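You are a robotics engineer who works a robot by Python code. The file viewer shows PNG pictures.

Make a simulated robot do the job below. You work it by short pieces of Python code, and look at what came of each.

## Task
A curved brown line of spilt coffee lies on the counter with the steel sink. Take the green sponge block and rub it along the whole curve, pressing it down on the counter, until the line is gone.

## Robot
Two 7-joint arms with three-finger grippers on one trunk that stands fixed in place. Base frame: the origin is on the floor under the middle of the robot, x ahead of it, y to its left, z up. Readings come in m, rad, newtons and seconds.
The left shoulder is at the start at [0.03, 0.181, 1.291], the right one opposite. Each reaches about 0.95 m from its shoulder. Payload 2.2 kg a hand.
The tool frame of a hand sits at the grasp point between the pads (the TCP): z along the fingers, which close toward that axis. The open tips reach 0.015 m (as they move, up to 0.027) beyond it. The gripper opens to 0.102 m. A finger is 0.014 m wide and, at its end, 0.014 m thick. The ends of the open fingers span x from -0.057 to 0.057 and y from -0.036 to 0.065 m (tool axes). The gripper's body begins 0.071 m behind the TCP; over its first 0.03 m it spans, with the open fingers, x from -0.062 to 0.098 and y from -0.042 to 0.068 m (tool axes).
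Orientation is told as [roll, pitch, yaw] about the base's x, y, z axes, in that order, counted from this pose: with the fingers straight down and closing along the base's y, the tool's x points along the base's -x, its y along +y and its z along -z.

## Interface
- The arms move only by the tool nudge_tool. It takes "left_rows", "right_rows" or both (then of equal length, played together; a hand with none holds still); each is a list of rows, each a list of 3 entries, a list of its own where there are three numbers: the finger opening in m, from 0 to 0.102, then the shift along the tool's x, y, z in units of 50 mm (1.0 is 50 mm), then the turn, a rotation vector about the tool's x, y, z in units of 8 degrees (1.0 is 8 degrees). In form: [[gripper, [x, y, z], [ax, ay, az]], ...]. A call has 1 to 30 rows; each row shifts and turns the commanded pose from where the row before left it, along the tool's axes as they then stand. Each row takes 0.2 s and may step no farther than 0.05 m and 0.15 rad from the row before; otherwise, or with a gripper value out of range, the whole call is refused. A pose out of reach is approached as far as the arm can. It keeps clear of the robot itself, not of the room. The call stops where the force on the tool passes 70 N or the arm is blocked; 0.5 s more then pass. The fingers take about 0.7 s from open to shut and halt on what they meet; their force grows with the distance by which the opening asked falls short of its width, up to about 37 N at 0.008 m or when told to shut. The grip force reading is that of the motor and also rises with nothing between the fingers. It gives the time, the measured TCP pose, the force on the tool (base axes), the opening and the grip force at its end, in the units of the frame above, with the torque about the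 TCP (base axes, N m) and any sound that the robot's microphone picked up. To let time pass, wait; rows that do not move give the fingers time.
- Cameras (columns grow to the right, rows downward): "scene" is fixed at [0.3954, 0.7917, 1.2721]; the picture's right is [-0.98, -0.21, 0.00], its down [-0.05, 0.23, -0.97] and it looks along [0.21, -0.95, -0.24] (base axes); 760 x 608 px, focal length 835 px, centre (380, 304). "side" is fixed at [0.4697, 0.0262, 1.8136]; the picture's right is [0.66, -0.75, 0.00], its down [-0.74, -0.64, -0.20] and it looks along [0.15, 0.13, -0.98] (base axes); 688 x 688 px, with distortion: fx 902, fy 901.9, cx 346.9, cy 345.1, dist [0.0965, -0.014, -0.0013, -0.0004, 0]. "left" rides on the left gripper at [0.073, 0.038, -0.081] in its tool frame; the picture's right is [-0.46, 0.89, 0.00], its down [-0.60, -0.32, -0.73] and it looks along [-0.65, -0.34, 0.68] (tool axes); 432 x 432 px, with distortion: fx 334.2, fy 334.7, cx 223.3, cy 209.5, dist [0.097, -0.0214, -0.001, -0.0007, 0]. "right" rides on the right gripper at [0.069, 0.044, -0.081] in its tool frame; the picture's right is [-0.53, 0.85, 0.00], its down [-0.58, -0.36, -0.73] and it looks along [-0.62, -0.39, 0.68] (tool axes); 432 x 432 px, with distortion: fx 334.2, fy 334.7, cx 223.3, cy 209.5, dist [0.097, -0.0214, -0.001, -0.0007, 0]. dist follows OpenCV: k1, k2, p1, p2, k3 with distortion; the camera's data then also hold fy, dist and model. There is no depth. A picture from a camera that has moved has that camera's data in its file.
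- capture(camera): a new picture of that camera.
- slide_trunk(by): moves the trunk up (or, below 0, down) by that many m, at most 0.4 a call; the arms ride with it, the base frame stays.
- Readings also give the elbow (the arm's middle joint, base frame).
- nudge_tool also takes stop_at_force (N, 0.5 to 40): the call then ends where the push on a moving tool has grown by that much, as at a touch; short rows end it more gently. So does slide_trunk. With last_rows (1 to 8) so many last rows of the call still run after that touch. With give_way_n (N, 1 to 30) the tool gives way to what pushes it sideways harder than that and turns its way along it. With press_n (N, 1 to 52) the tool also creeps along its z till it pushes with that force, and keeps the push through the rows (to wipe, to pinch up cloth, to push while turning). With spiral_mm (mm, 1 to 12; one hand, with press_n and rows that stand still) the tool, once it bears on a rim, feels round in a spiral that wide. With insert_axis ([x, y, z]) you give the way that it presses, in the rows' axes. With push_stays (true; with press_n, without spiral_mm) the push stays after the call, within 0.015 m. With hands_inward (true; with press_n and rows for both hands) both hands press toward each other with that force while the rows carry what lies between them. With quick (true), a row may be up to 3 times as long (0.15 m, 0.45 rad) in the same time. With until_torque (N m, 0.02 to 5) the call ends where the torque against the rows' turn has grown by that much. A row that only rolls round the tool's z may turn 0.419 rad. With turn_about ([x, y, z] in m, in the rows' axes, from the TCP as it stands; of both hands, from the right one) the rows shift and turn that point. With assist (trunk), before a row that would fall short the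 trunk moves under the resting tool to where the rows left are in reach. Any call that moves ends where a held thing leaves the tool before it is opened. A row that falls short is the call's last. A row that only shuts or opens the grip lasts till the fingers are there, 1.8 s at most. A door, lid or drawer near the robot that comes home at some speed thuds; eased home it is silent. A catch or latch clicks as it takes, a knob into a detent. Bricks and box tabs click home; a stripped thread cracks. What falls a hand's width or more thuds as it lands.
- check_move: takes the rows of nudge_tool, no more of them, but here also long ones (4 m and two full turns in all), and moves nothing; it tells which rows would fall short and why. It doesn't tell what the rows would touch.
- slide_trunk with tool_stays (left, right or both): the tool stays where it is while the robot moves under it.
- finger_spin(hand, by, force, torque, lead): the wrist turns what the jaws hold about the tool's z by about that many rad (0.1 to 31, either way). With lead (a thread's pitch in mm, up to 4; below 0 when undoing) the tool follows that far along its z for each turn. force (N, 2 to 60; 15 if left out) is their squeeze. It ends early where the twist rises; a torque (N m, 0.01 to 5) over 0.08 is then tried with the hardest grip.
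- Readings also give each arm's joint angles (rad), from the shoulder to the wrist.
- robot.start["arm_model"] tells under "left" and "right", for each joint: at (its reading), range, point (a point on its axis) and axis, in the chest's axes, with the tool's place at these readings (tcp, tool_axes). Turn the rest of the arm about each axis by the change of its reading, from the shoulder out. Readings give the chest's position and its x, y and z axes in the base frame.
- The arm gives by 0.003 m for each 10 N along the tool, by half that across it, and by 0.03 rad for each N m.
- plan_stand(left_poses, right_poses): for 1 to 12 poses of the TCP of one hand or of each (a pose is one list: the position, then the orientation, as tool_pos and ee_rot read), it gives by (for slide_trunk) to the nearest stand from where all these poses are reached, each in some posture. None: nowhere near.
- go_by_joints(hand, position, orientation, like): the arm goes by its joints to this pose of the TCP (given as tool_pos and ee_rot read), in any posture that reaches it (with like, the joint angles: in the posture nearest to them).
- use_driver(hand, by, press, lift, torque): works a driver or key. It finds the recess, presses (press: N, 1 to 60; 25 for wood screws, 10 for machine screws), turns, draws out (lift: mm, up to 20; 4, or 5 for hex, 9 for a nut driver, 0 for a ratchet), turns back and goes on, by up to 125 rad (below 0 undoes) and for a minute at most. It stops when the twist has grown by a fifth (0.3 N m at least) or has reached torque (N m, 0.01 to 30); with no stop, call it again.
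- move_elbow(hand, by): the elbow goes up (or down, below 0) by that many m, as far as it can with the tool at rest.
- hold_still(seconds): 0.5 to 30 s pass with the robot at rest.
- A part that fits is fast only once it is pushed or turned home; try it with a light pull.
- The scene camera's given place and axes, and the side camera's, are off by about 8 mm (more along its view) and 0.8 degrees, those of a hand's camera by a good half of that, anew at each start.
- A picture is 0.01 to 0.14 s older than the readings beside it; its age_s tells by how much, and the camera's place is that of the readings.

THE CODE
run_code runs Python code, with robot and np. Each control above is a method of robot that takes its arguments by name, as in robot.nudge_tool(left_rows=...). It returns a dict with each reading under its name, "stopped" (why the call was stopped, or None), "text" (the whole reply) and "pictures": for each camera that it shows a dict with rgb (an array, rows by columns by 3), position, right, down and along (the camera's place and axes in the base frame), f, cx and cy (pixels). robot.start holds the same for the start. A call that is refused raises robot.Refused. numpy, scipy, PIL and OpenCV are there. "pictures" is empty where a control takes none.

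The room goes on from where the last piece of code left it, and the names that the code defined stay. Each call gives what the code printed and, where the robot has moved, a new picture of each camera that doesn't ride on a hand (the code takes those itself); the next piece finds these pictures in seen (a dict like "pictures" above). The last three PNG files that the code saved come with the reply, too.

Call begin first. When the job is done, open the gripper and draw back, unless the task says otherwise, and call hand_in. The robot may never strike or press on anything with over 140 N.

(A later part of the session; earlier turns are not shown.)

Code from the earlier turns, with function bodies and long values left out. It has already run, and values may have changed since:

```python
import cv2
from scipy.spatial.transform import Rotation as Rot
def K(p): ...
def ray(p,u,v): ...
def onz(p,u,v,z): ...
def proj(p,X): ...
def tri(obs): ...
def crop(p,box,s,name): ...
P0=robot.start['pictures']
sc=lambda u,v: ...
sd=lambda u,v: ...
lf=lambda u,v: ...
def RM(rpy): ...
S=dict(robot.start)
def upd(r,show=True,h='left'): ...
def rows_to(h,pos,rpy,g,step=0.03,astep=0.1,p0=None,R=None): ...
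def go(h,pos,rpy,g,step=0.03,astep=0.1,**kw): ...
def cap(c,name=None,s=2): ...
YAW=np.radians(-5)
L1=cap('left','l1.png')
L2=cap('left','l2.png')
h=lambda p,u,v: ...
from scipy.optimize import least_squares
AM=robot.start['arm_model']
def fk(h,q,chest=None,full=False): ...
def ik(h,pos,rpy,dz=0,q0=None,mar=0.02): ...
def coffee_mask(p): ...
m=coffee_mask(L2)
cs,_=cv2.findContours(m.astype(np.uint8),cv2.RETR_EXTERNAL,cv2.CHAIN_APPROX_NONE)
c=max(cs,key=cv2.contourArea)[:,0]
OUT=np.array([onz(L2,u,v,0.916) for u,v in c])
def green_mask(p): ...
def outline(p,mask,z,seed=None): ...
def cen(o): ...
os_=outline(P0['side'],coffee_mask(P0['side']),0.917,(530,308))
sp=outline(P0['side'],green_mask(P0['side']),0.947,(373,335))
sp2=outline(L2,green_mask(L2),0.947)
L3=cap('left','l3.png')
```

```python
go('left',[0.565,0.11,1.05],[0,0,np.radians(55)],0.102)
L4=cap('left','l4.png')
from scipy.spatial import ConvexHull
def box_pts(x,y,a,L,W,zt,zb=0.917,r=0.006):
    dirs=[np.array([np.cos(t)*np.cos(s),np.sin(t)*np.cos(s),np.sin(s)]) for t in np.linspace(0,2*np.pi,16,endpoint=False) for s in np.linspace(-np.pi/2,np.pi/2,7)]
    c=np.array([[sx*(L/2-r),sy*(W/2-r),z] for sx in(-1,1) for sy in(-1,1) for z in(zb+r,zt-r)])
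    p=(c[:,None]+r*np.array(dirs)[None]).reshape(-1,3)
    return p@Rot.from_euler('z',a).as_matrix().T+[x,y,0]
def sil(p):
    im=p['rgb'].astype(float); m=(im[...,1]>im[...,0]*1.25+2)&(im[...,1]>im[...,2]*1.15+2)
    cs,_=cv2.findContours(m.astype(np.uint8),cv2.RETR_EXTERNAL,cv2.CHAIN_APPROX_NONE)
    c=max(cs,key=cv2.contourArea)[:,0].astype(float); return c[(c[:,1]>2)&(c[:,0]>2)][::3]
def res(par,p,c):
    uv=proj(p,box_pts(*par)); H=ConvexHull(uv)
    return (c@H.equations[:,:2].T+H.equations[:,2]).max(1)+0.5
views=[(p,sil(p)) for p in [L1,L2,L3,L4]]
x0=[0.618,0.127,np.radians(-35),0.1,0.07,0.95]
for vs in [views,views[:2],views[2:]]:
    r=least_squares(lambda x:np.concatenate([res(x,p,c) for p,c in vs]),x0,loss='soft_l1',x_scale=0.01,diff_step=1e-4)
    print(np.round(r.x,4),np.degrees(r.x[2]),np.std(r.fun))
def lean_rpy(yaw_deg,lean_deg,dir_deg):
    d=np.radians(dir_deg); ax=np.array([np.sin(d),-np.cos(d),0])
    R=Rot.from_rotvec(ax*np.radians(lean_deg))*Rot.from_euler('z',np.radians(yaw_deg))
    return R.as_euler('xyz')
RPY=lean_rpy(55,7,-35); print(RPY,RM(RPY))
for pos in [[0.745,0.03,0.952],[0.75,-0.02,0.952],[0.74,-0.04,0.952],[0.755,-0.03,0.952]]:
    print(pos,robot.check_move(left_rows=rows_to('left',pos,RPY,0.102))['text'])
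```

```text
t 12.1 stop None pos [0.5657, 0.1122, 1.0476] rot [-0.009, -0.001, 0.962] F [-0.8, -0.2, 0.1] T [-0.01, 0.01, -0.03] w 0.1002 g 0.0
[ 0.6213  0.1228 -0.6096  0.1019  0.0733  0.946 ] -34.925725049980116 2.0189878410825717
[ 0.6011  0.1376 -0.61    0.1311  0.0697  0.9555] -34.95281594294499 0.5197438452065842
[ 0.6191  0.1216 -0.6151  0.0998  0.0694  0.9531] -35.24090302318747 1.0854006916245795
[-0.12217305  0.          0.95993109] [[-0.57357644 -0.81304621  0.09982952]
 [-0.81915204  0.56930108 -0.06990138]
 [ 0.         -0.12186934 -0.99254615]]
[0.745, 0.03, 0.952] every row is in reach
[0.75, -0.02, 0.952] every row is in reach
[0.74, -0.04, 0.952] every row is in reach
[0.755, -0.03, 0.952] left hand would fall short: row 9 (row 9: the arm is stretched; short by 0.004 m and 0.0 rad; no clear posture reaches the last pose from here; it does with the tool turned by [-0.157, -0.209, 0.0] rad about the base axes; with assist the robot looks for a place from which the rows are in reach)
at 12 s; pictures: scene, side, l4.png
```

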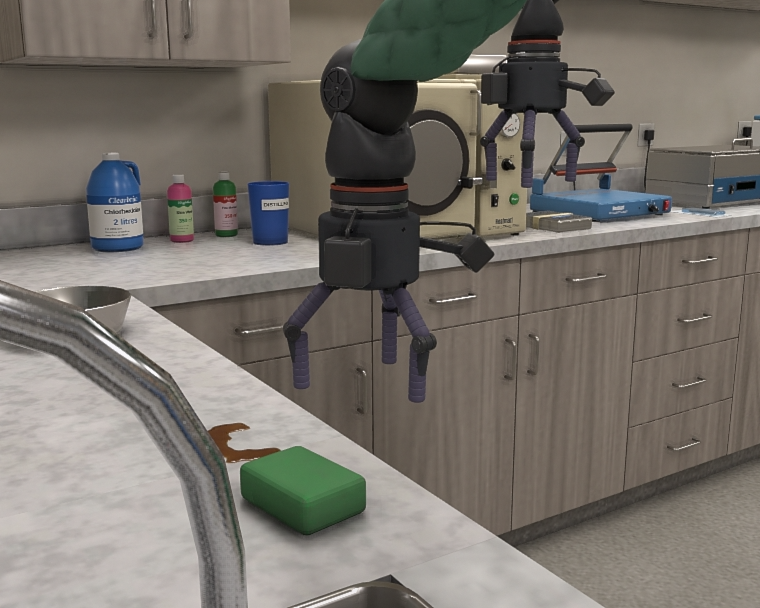

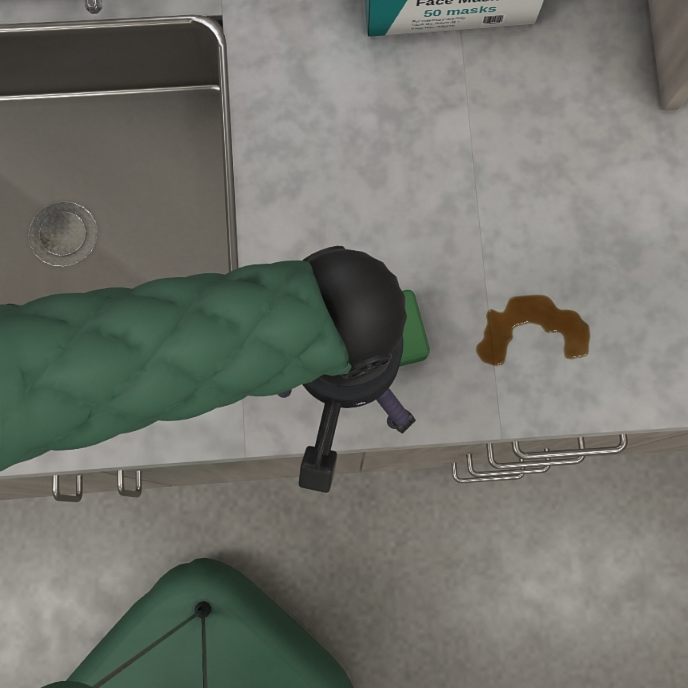

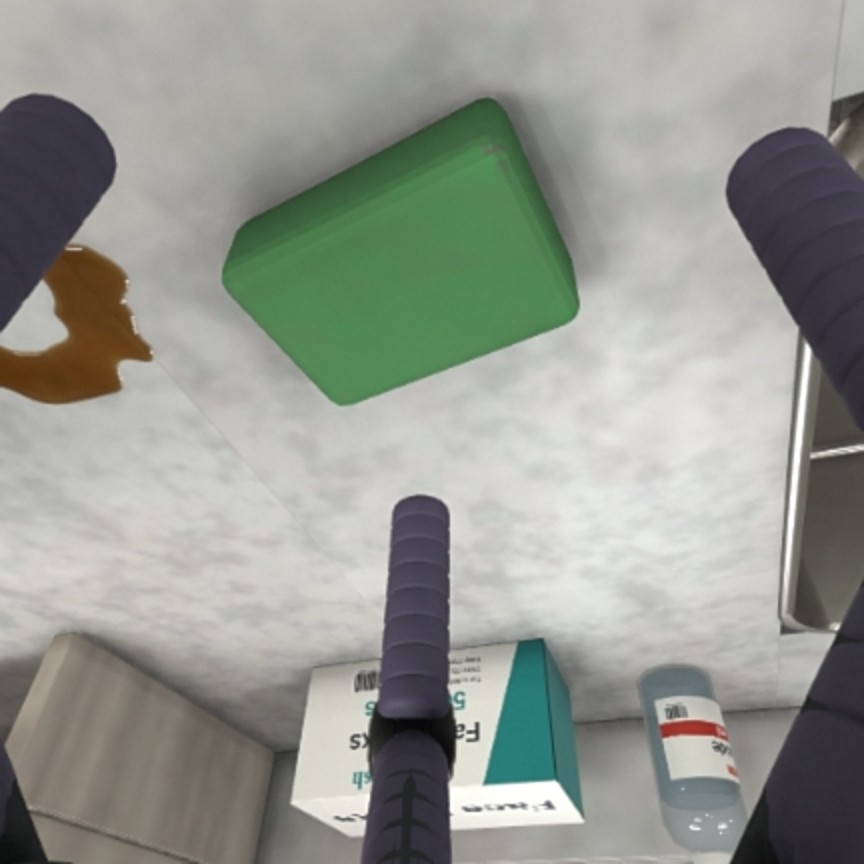

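```python
RPY=lean_rpy(55,7.5,-35)
U=np.array([np.cos(np.radians(-35)),np.sin(np.radians(-35)),0]); V=np.array([-U[1],U[0],0])
SC=np.array([0.619,0.1225,0])
G=SC-0.0105*U
go('left',[G[0],G[1],1.03],RPY,0.102,step=0.02)
go('left',[G[0],G[1],0.987],RPY,0.102,step=0.012)
L5=cap('left','l5.png')
sc1=cap('scene'); crop(sc1,(200,340,420,550),4,'a.png')
r=least_squares(lambda x:np.concatenate([res(x,p,c) for p,c in [(L4,sil(L4))]]),[0.619,0.122,np.radians(-35),0.1,0.07,0.952],loss='soft_l1',x_scale=0.01,diff_step=1e-4);print(r.x)
```

```text
t 13.1 stop None pos [0.611, 0.1281, 1.0292] rot [-0.123, 0.003, 0.959] F [0.1, 0.5, 0.1] T [0.04, 0.0, 0.01] w 0.1002 g 0.0
t 14.3 stop None pos [0.6109, 0.1274, 0.9881] rot [-0.134, 0.0, 0.96] F [-0.1, 0.5, -0.9] T [-0.01, 0.03, 0.0] w 0.1002 g 0.0
[ 0.62062543  0.12138209 -0.61302146  0.10150639  0.0704452   0.95144002]
at 14 s; pictures: scene, side, l5.png, a.png
```

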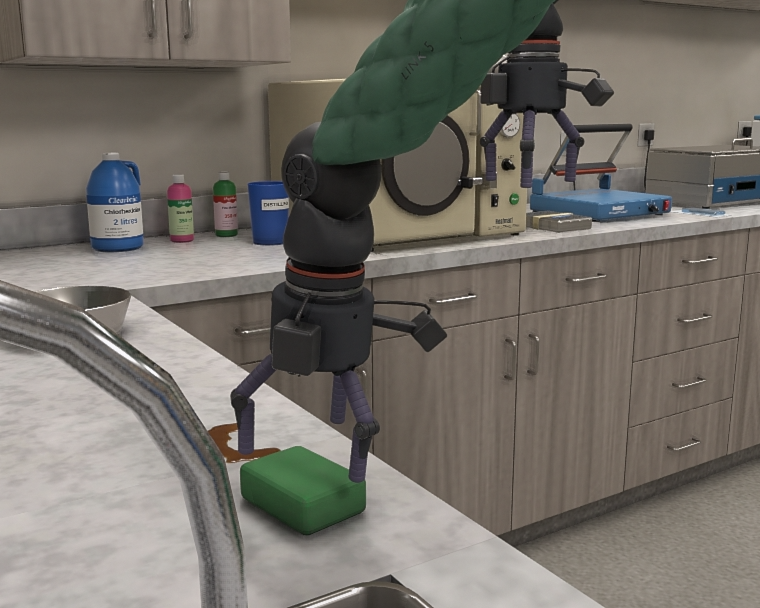

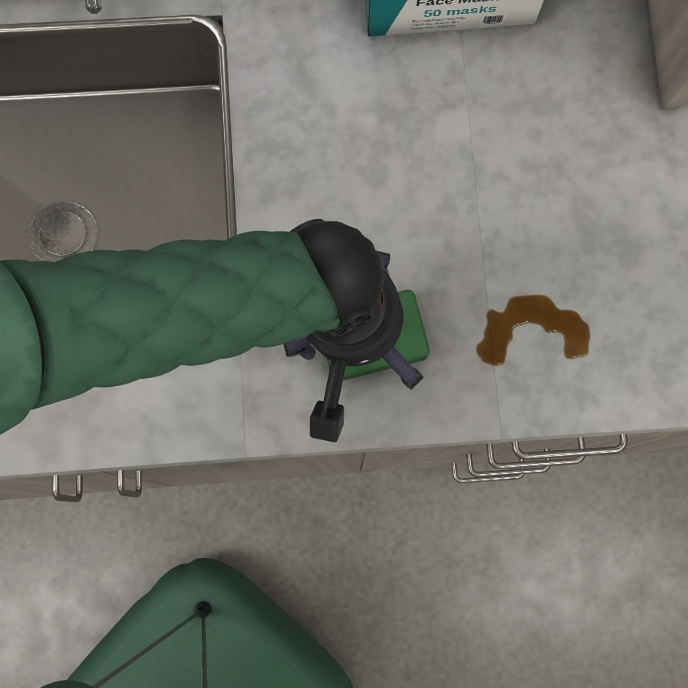

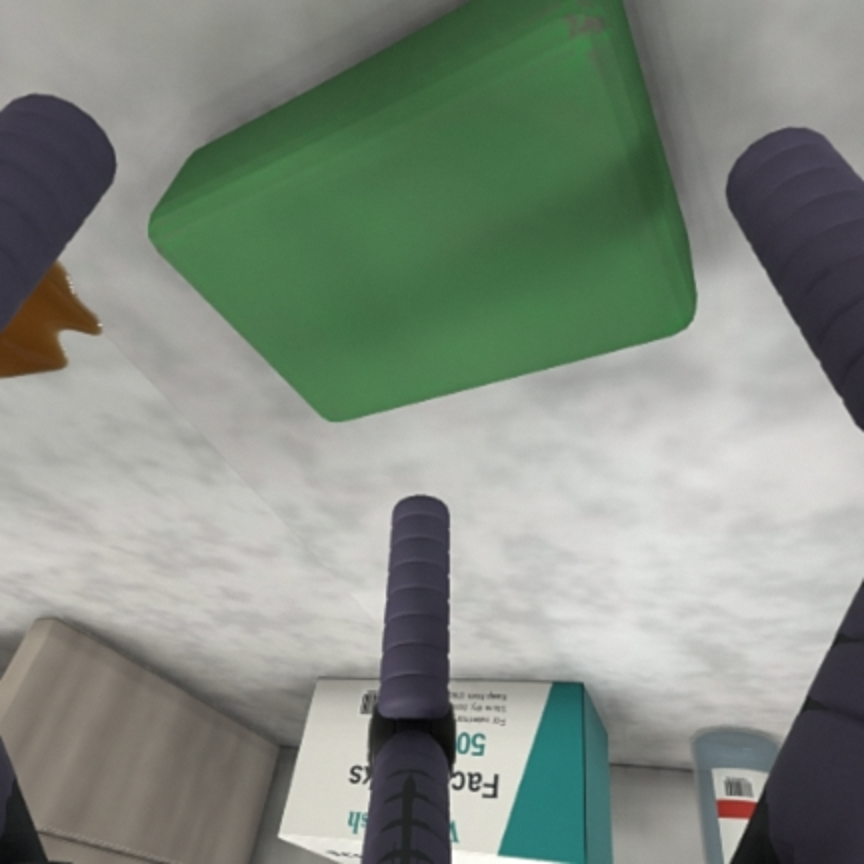

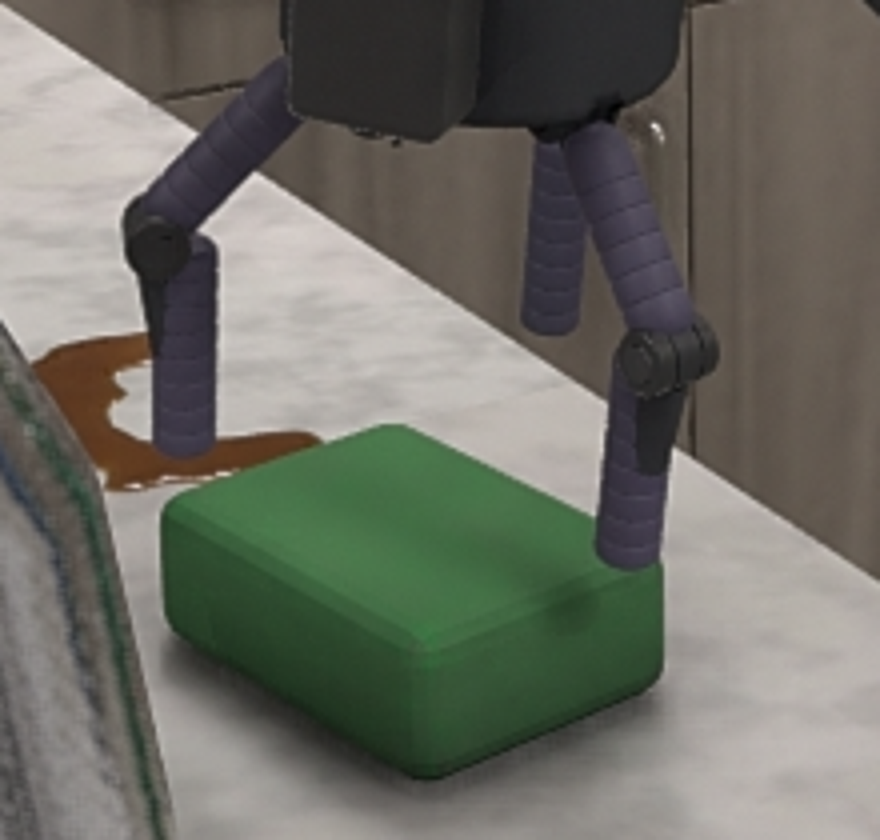

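```python
go('left',[G[0],G[1],0.950],RPY,0.102,step=0.005,stop_at_force=4)
L6=cap('left','l6.png')
r=go('left',[G[0],G[1],0.933],RPY,0.102,step=0.0012,stop_at_force=3)
ZT=S['left_tool_pos'][2]
sc1=cap('scene'); crop(sc1,(200,340,420,550),4,'a.png')
go('left',[G[0],G[1],ZT+0.012],RPY,0.102,step=0.005)
```

```text
t 16.3 stop None pos [0.6101, 0.1293, 0.9507] rot [-0.13, 0.001, 0.959] F [0.2, 0.0, 0.4] T [-0.02, 0.0, -0.01] w 0.1002 g 0.1
t 18.6 stop stopped in row 9 (left hand): the force on the tool changed by as much as was asked; the commanded pose now lies on the row's line, as far along as the tool got pos [0.6094, 0.1284, 0.9433] rot [-0.131, 0.002, 0.962] F [-0.3, -1.0, -0.3] T [-0.02, 0.0, 0.03] w 0.1002 g 0.1
t 19.6 stop None pos [0.612, 0.1295, 0.9541] rot [-0.135, 0.0, 0.962] F [0.5, -0.2, -1.1] T [-0.01, 0.02, 0.02] w 0.1002 g 0.1
at 20 s; pictures: scene, side, l6.png, a.png
```

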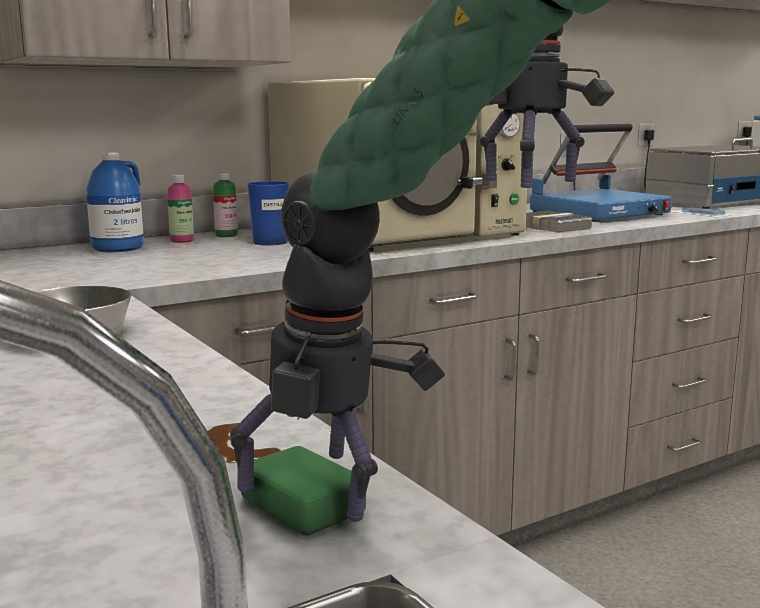

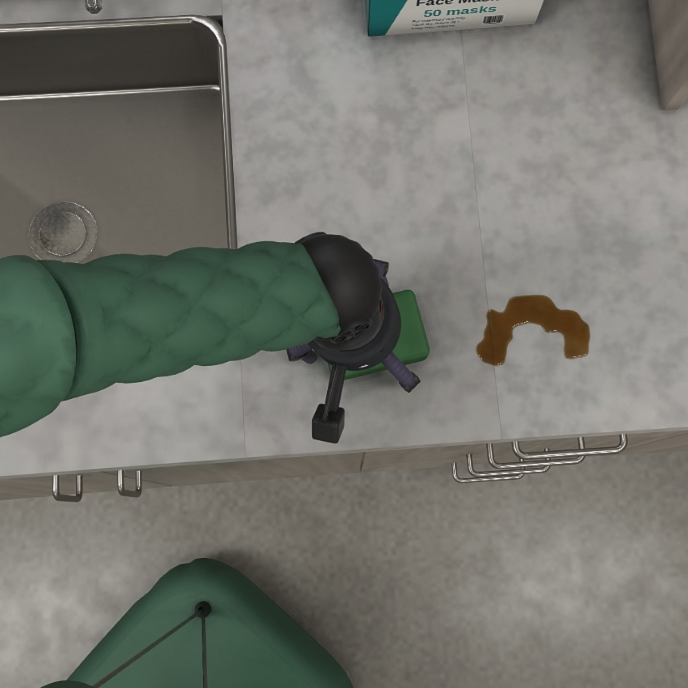

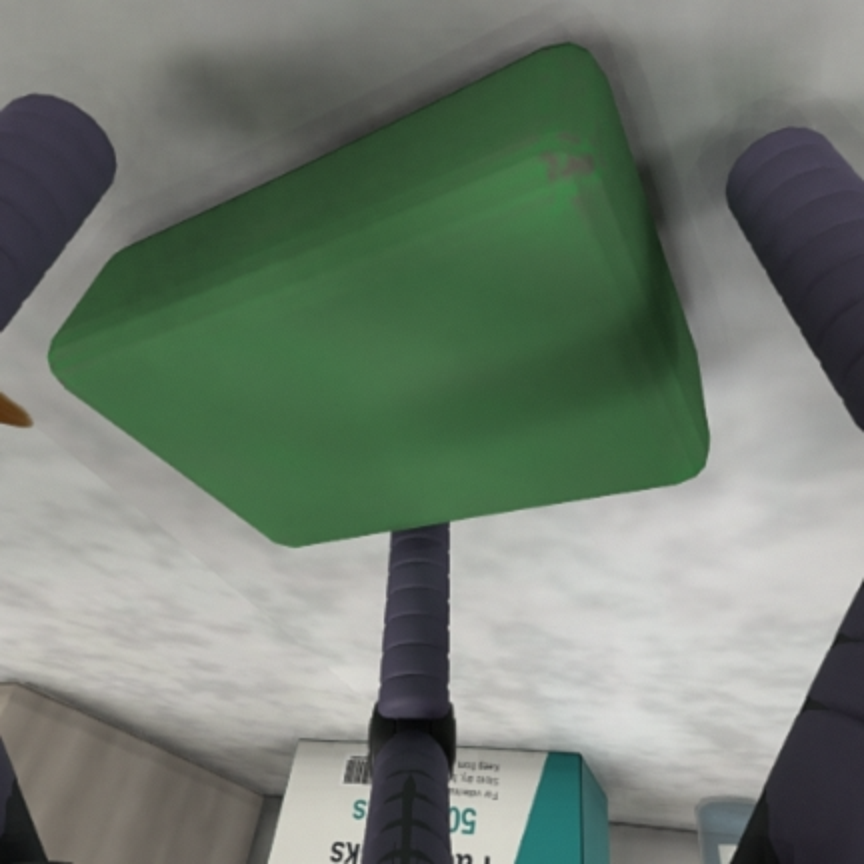

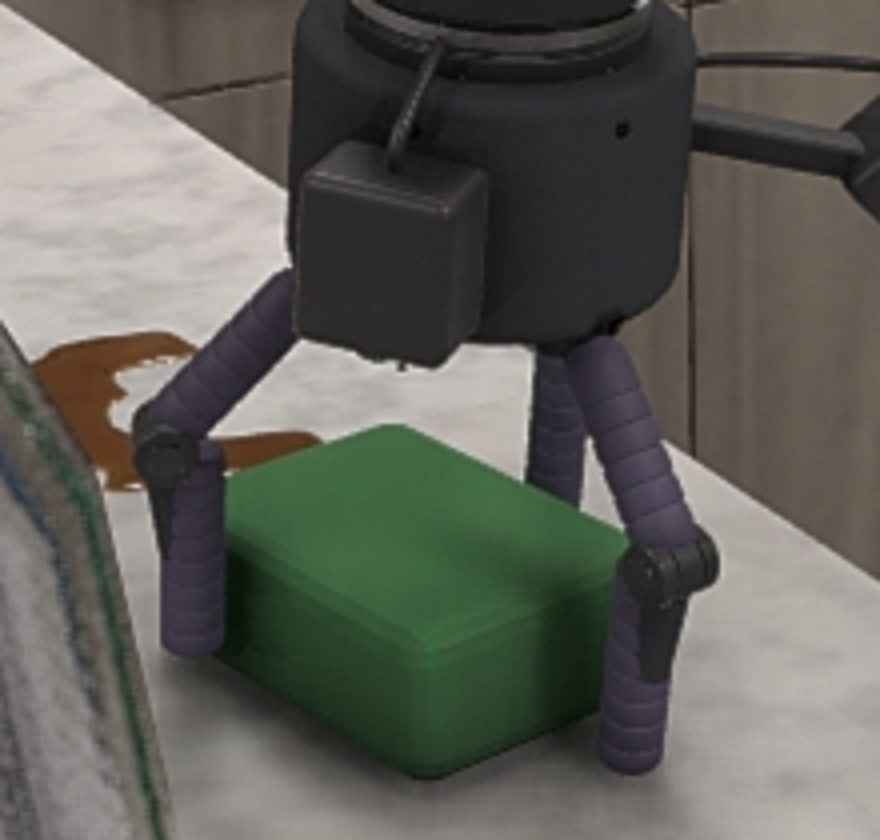

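```python
L7=cap('left'); TP=np.array(S['left_tool_pos']); TR=RM(S['left_ee_rot'])
im=L7['rgb'].astype(float)
pm=((im[...,2]>im[...,1]+6)&(im.sum(2)<380)).astype(np.uint8)
cs,_=cv2.findContours(pm,cv2.RETR_EXTERNAL,cv2.CHAIN_APPROX_NONE)
pts=np.concatenate([c[:,0] for c in cs if cv2.contourArea(c)>300]).astype(float)
L5im=L5['rgb'].astype(float); pm5=((L5im[...,2]>L5im[...,1]+5)&(L5im.sum(2)<400)).astype(np.uint8)
cs,_=cv2.findContours(pm5,cv2.RETR_EXTERNAL,cv2.CHAIN_APPROX_NONE)
pts=np.concatenate([c[:,0] for c in cs if cv2.contourArea(c)>300]).astype(float)
fl=pts[(pts[:,0]<70)&(pts[:,0]>3)&(pts[:,1]<160)&~((pts[:,1]>125)&(pts[:,0]<35))][::2]
fr=pts[(pts[:,0]>350)&(pts[:,0]<428)&(pts[:,1]<200)][::2]
fm=pts[(pts[:,0]>180)&(pts[:,0]<240)&(pts[:,1]>240)&(pts[:,1]<335)][::2]
def cyl(ang,r=0.0571,zt=0.015):
    c=np.array([np.cos(ang),np.sin(ang),0])*r; t=np.linspace(0,2*np.pi,24,endpoint=False)
    o=[]
    for rr,z in [(0.004,zt),(0.0061,zt-0.0009),(0.007,zt-0.003),(0.007,zt-0.05)]:
        o.append(c+np.c_[rr*np.cos(t),rr*np.sin(t),np.full(24,z)])
    return np.concatenate(o)
camT=dict(L7); camT['position']=TR.T@(L7['position']-TP)
for k in['right','down','along']: camT[k]=TR.T@L7[k]
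def adj(p,x):
    q=dict(p); Rr=Rot.from_rotvec(x[3:6]).as_matrix(); q['position']=p['position']+x[:3]
    for k in['right','down','along']: q[k]=Rr@p[k]
    return q
def fres(x):
    q=adj(camT,x); o=[]
    for ang,c in [(-30,fl),(90,fr),(210,fm)]:
        H=ConvexHull(proj(q,cyl(np.radians(ang)))); o.append((c@H.equations[:,:2].T+H.equations[:,2]).max(1)+0.5)
    return np.r_[np.concatenate(o),x[:3]/0.004*3,x[3:6]/0.007*3]
r=least_squares(fres,np.zeros(6)+1e-4,loss='soft_l1',x_scale=0.01); XC=r.x; print(XC,np.std(r.fun))
def fixcam(p):
    B=np.array([p['right'],p['down'],p['along']]).T; Bt=np.array([camT['right'],camT['down'],camT['along']]).T
    Rt=B@Bt.T; return adj(p,np.r_[Rt@XC[:3],Rt@XC[3:]])
def res2(par,p,c):
    uv=proj(p,box_pts(*par,zb=0.92)); H=ConvexHull(uv)
    return (c@H.equations[:,:2].T+H.equations[:,2]).max(1)+0.5
vs=[(fixcam(p),sil(p)) for p in [L2,L4,L5,L6,L7]]
r=least_squares(lambda x:np.concatenate([res2(x,p,c) for p,c in vs]),[0.619,0.122,np.radians(-35),0.1,0.07,0.952],loss='soft_l1',x_scale=0.01,diff_step=1e-4)
print(r.x,np.degrees(r.x[2]),np.std(r.fun)); SP=r.x
d=np.r_[SP[:2],0]-np.r_[TP[:2],0]; print('along',d@U,'across',d@V)
```

```text
[-0.00863875 -0.00089172  0.00319089 -0.01532673 -0.00304598 -0.00703311] 1.0944626959798376
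[ 0.62395907  0.12925813 -0.60710094  0.10039924  0.0716459   0.94939623] -34.784321380499776 2.2796278351524193
along 0.009935027972394818 across 0.006661316411696573
at 20 s; pictures: none, as the robot has not moved
```

```python
G2=TP+0.004*V
go('left',[G2[0],G2[1],0.9545],RPY,0.102,step=0.002)
Z=[0,0,0]
upd(robot.nudge_tool(left_rows=[[w,Z,Z] for w in [0.096,0.092,0.088,0.084,0.080,0.080]]))
upd(robot.nudge_tool(left_rows=[[w,Z,Z] for w in [0.076,0.072,0.068,0.068,0.068]]))
L8=cap('left','l8.png')
sc1=cap('scene'); crop(sc1,(200,340,420,550),4,'a.png')
```

```text
t 20.7 stop None pos [0.6131, 0.1308, 0.9553] rot [-0.127, -0.007, 0.961] F [-0.3, -0.8, -0.3] T [0.0, -0.01, -0.01] w 0.1002 g 0.1
t 24.2 stop None pos [0.6135, 0.1313, 0.9558] rot [-0.13, -0.002, 0.96] F [0.3, 0.1, 2.1] T [-0.04, 0.01, 0.0] w 0.0777 g 1.7
t 26.2 stop None pos [0.6138, 0.1327, 0.9564] rot [-0.13, -0.002, 0.96] F [-0.3, 0.5, 2.4] T [0.0, -0.01, -0.04] w 0.067 g 5.1
at 26 s; pictures: scene, side, l8.png, a.png
```

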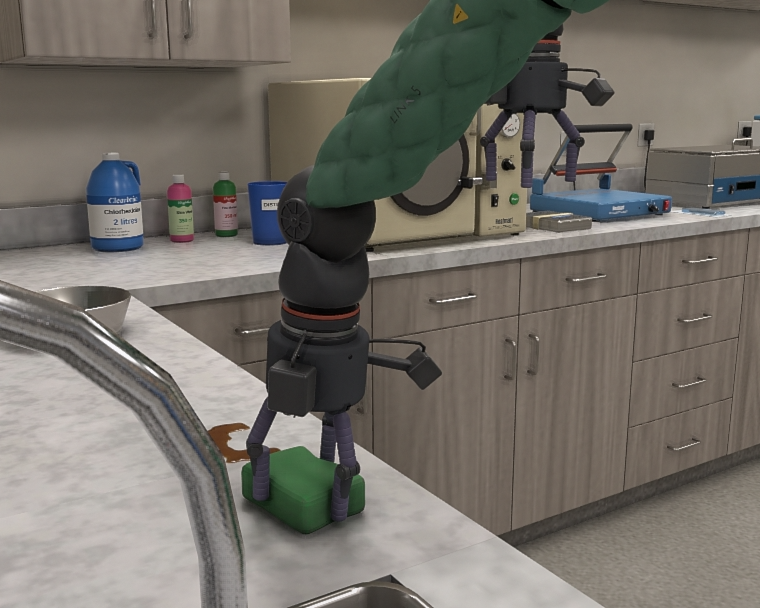

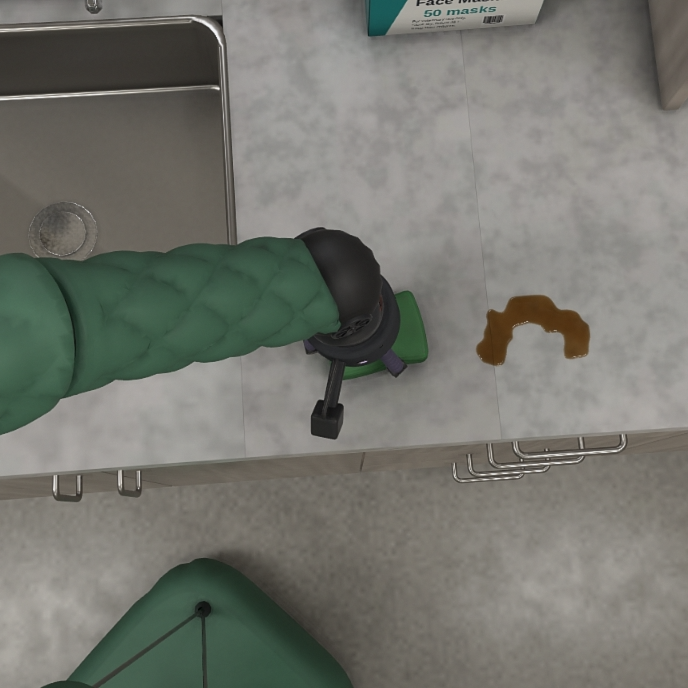

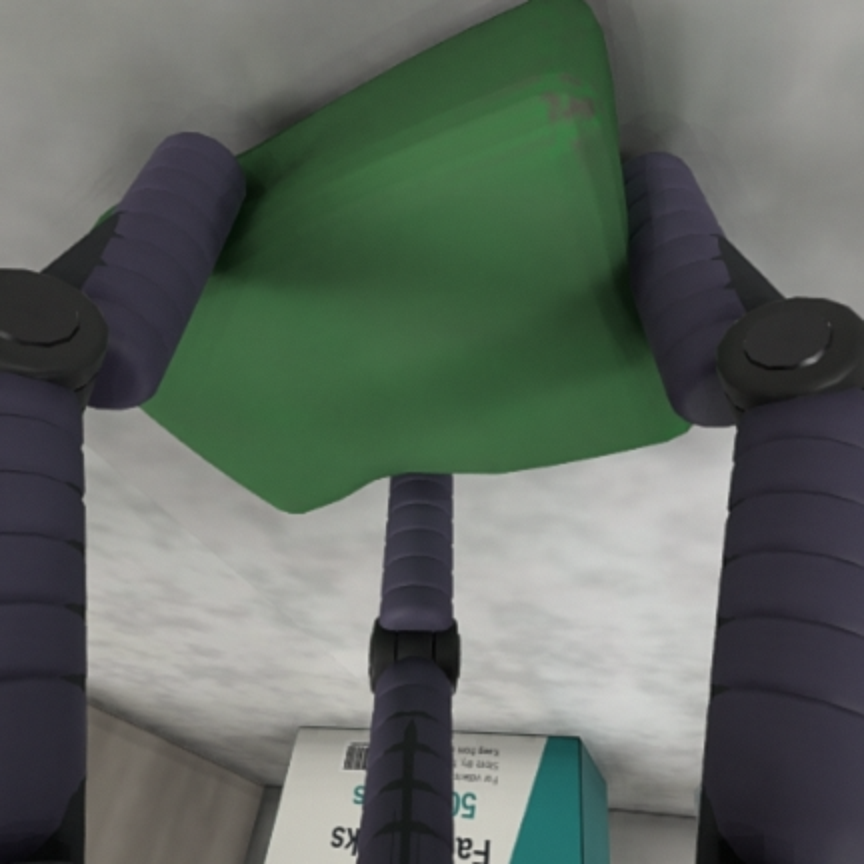

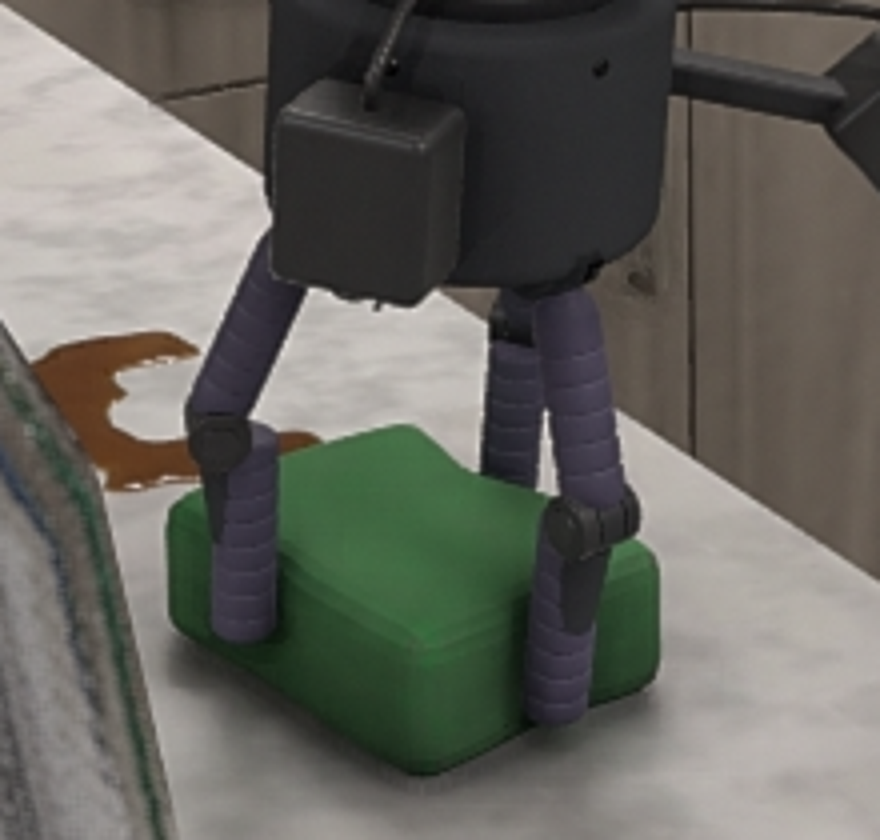

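```python
upd(robot.nudge_tool(left_rows=[[w,Z,Z] for w in [0.063,0.058,0.058,0.058]]))
GW=0.053
upd(robot.nudge_tool(left_rows=[[w,Z,Z] for w in [GW,GW,GW,GW]]))
sc1=cap('scene'); crop(sc1,(200,340,420,550),4,'a.png')
GP=np.array(S['left_tool_pos'])
go('left',GP+[0,0,0.025],RPY,GW,step=0.008)
L8=cap('left','l8.png')
sc1=cap('scene'); crop(sc1,(200,340,420,550),4,'b.png')
```

```text
t 28.4 stop None pos [0.6127, 0.1315, 0.9558] rot [-0.131, -0.004, 0.962] F [-0.5, 0.1, 4.3] T [-0.02, -0.02, 0.01] w 0.0577 g 7.8
t 29.8 stop None pos [0.6125, 0.1317, 0.9561] rot [-0.134, -0.006, 0.962] F [-0.1, 0.0, 4.4] T [-0.03, -0.03, 0.0] w 0.053 g 9.0
t 31.0 stop None pos [0.6127, 0.1317, 0.9799] rot [-0.127, 0.0, 0.952] F [-0.8, 0.0, -0.7] T [0.03, 0.02, 0.03] w 0.0531 g 7.8
at 31 s; pictures: scene, side, a.png, l8.png, b.png
```

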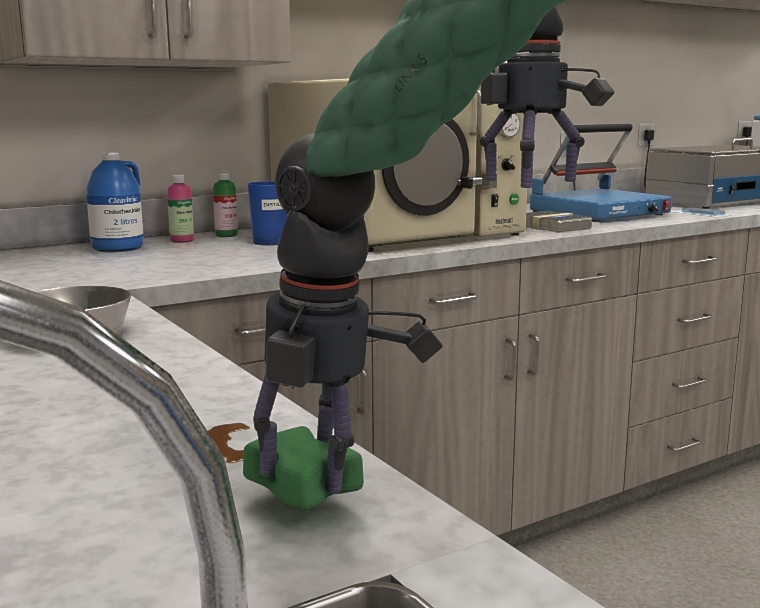

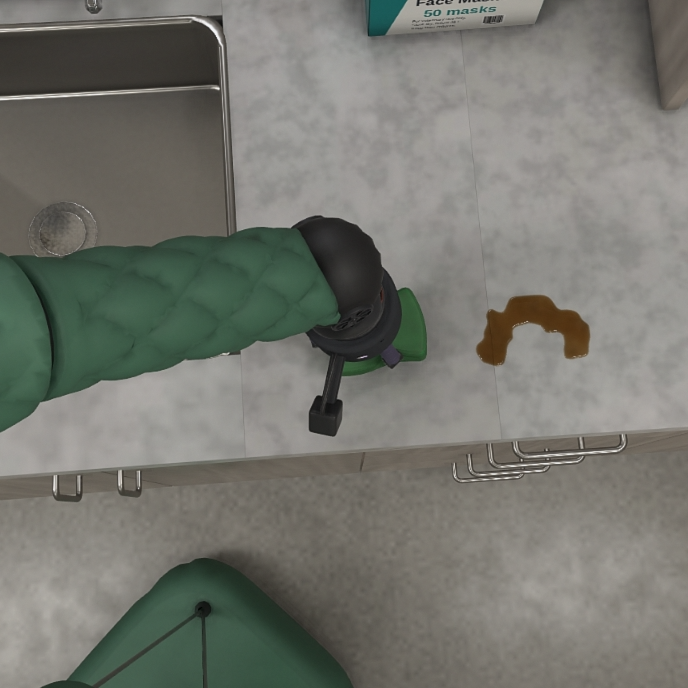

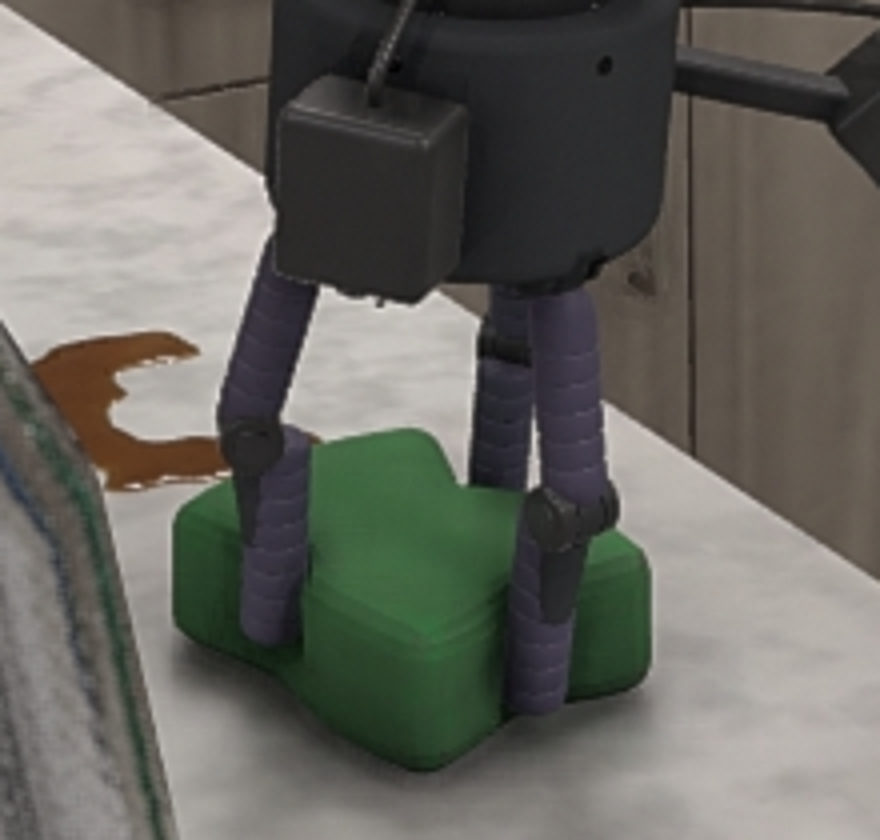

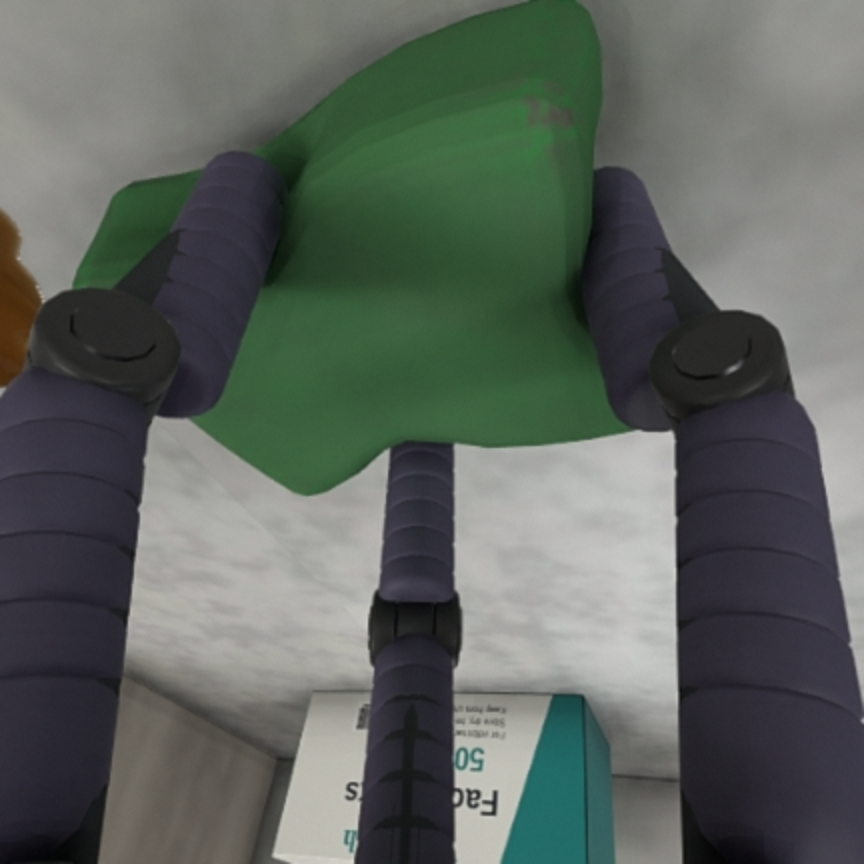

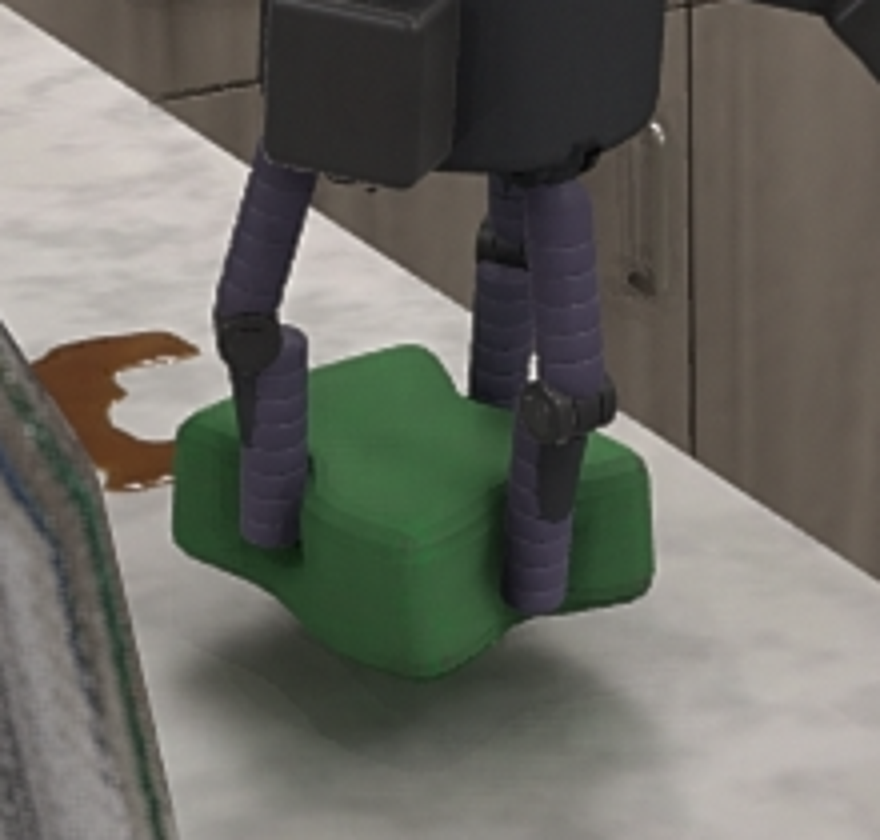

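```python
go('left',[GP[0],GP[1],0.962],RPY,GW,step=0.005)
def still(n=4):
    return robot.nudge_tool(left_rows=[[GW,Z,Z]]*n)
def shift_rows(d,n=1):
    R=RM(RPY); return [[GW,(R.T@np.array(d)/n/0.05).tolist(),Z]]*n
for i in range(6):
    r=upd(robot.nudge_tool(left_rows=shift_rows([0,0,-0.002])+[[GW,Z,Z]]*5))
    if S['left_contact_force'][2]>6.5: break
L8=cap('left','l8.png')
sc1=cap('scene'); crop(sc1,(220,420,390,550),6,'b.png')
```

```text
t 32.3 stop None pos [0.6131, 0.1316, 0.9619] rot [-0.127, 0.0, 0.961] F [-0.8, 0.1, 1.0] T [0.0, 0.01, 0.04] w 0.0534 g 8.1
t 33.5 stop None pos [0.6127, 0.1309, 0.9585] rot [-0.127, 0.0, 0.961] F [-0.6, 0.6, 1.3] T [0.02, -0.04, -0.02] w 0.0534 g 8.2
t 34.8 stop None pos [0.6118, 0.1318, 0.9598] rot [-0.129, 0.0, 0.961] F [-0.2, -1.7, 2.9] T [-0.01, -0.03, -0.02] w 0.0534 g 8.0
t 36.1 stop None pos [0.6125, 0.1321, 0.959] rot [-0.129, 0.0, 0.961] F [-1.1, 0.1, 4.5] T [-0.08, -0.04, -0.01] w 0.0534 g 8.9
t 37.4 stop None pos [0.6129, 0.1322, 0.9567] rot [-0.129, 0.0, 0.961] F [-1.0, 0.2, 5.7] T [-0.04, -0.05, 0.05] w 0.0534 g 9.2
t 38.7 stop None pos [0.6126, 0.1318, 0.9564] rot [-0.131, -0.002, 0.961] F [-0.6, -0.1, 7.2] T [-0.05, -0.05, 0.0] w 0.0534 g 9.4
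at 39 s; pictures: scene, side, l8.png, b.png
```

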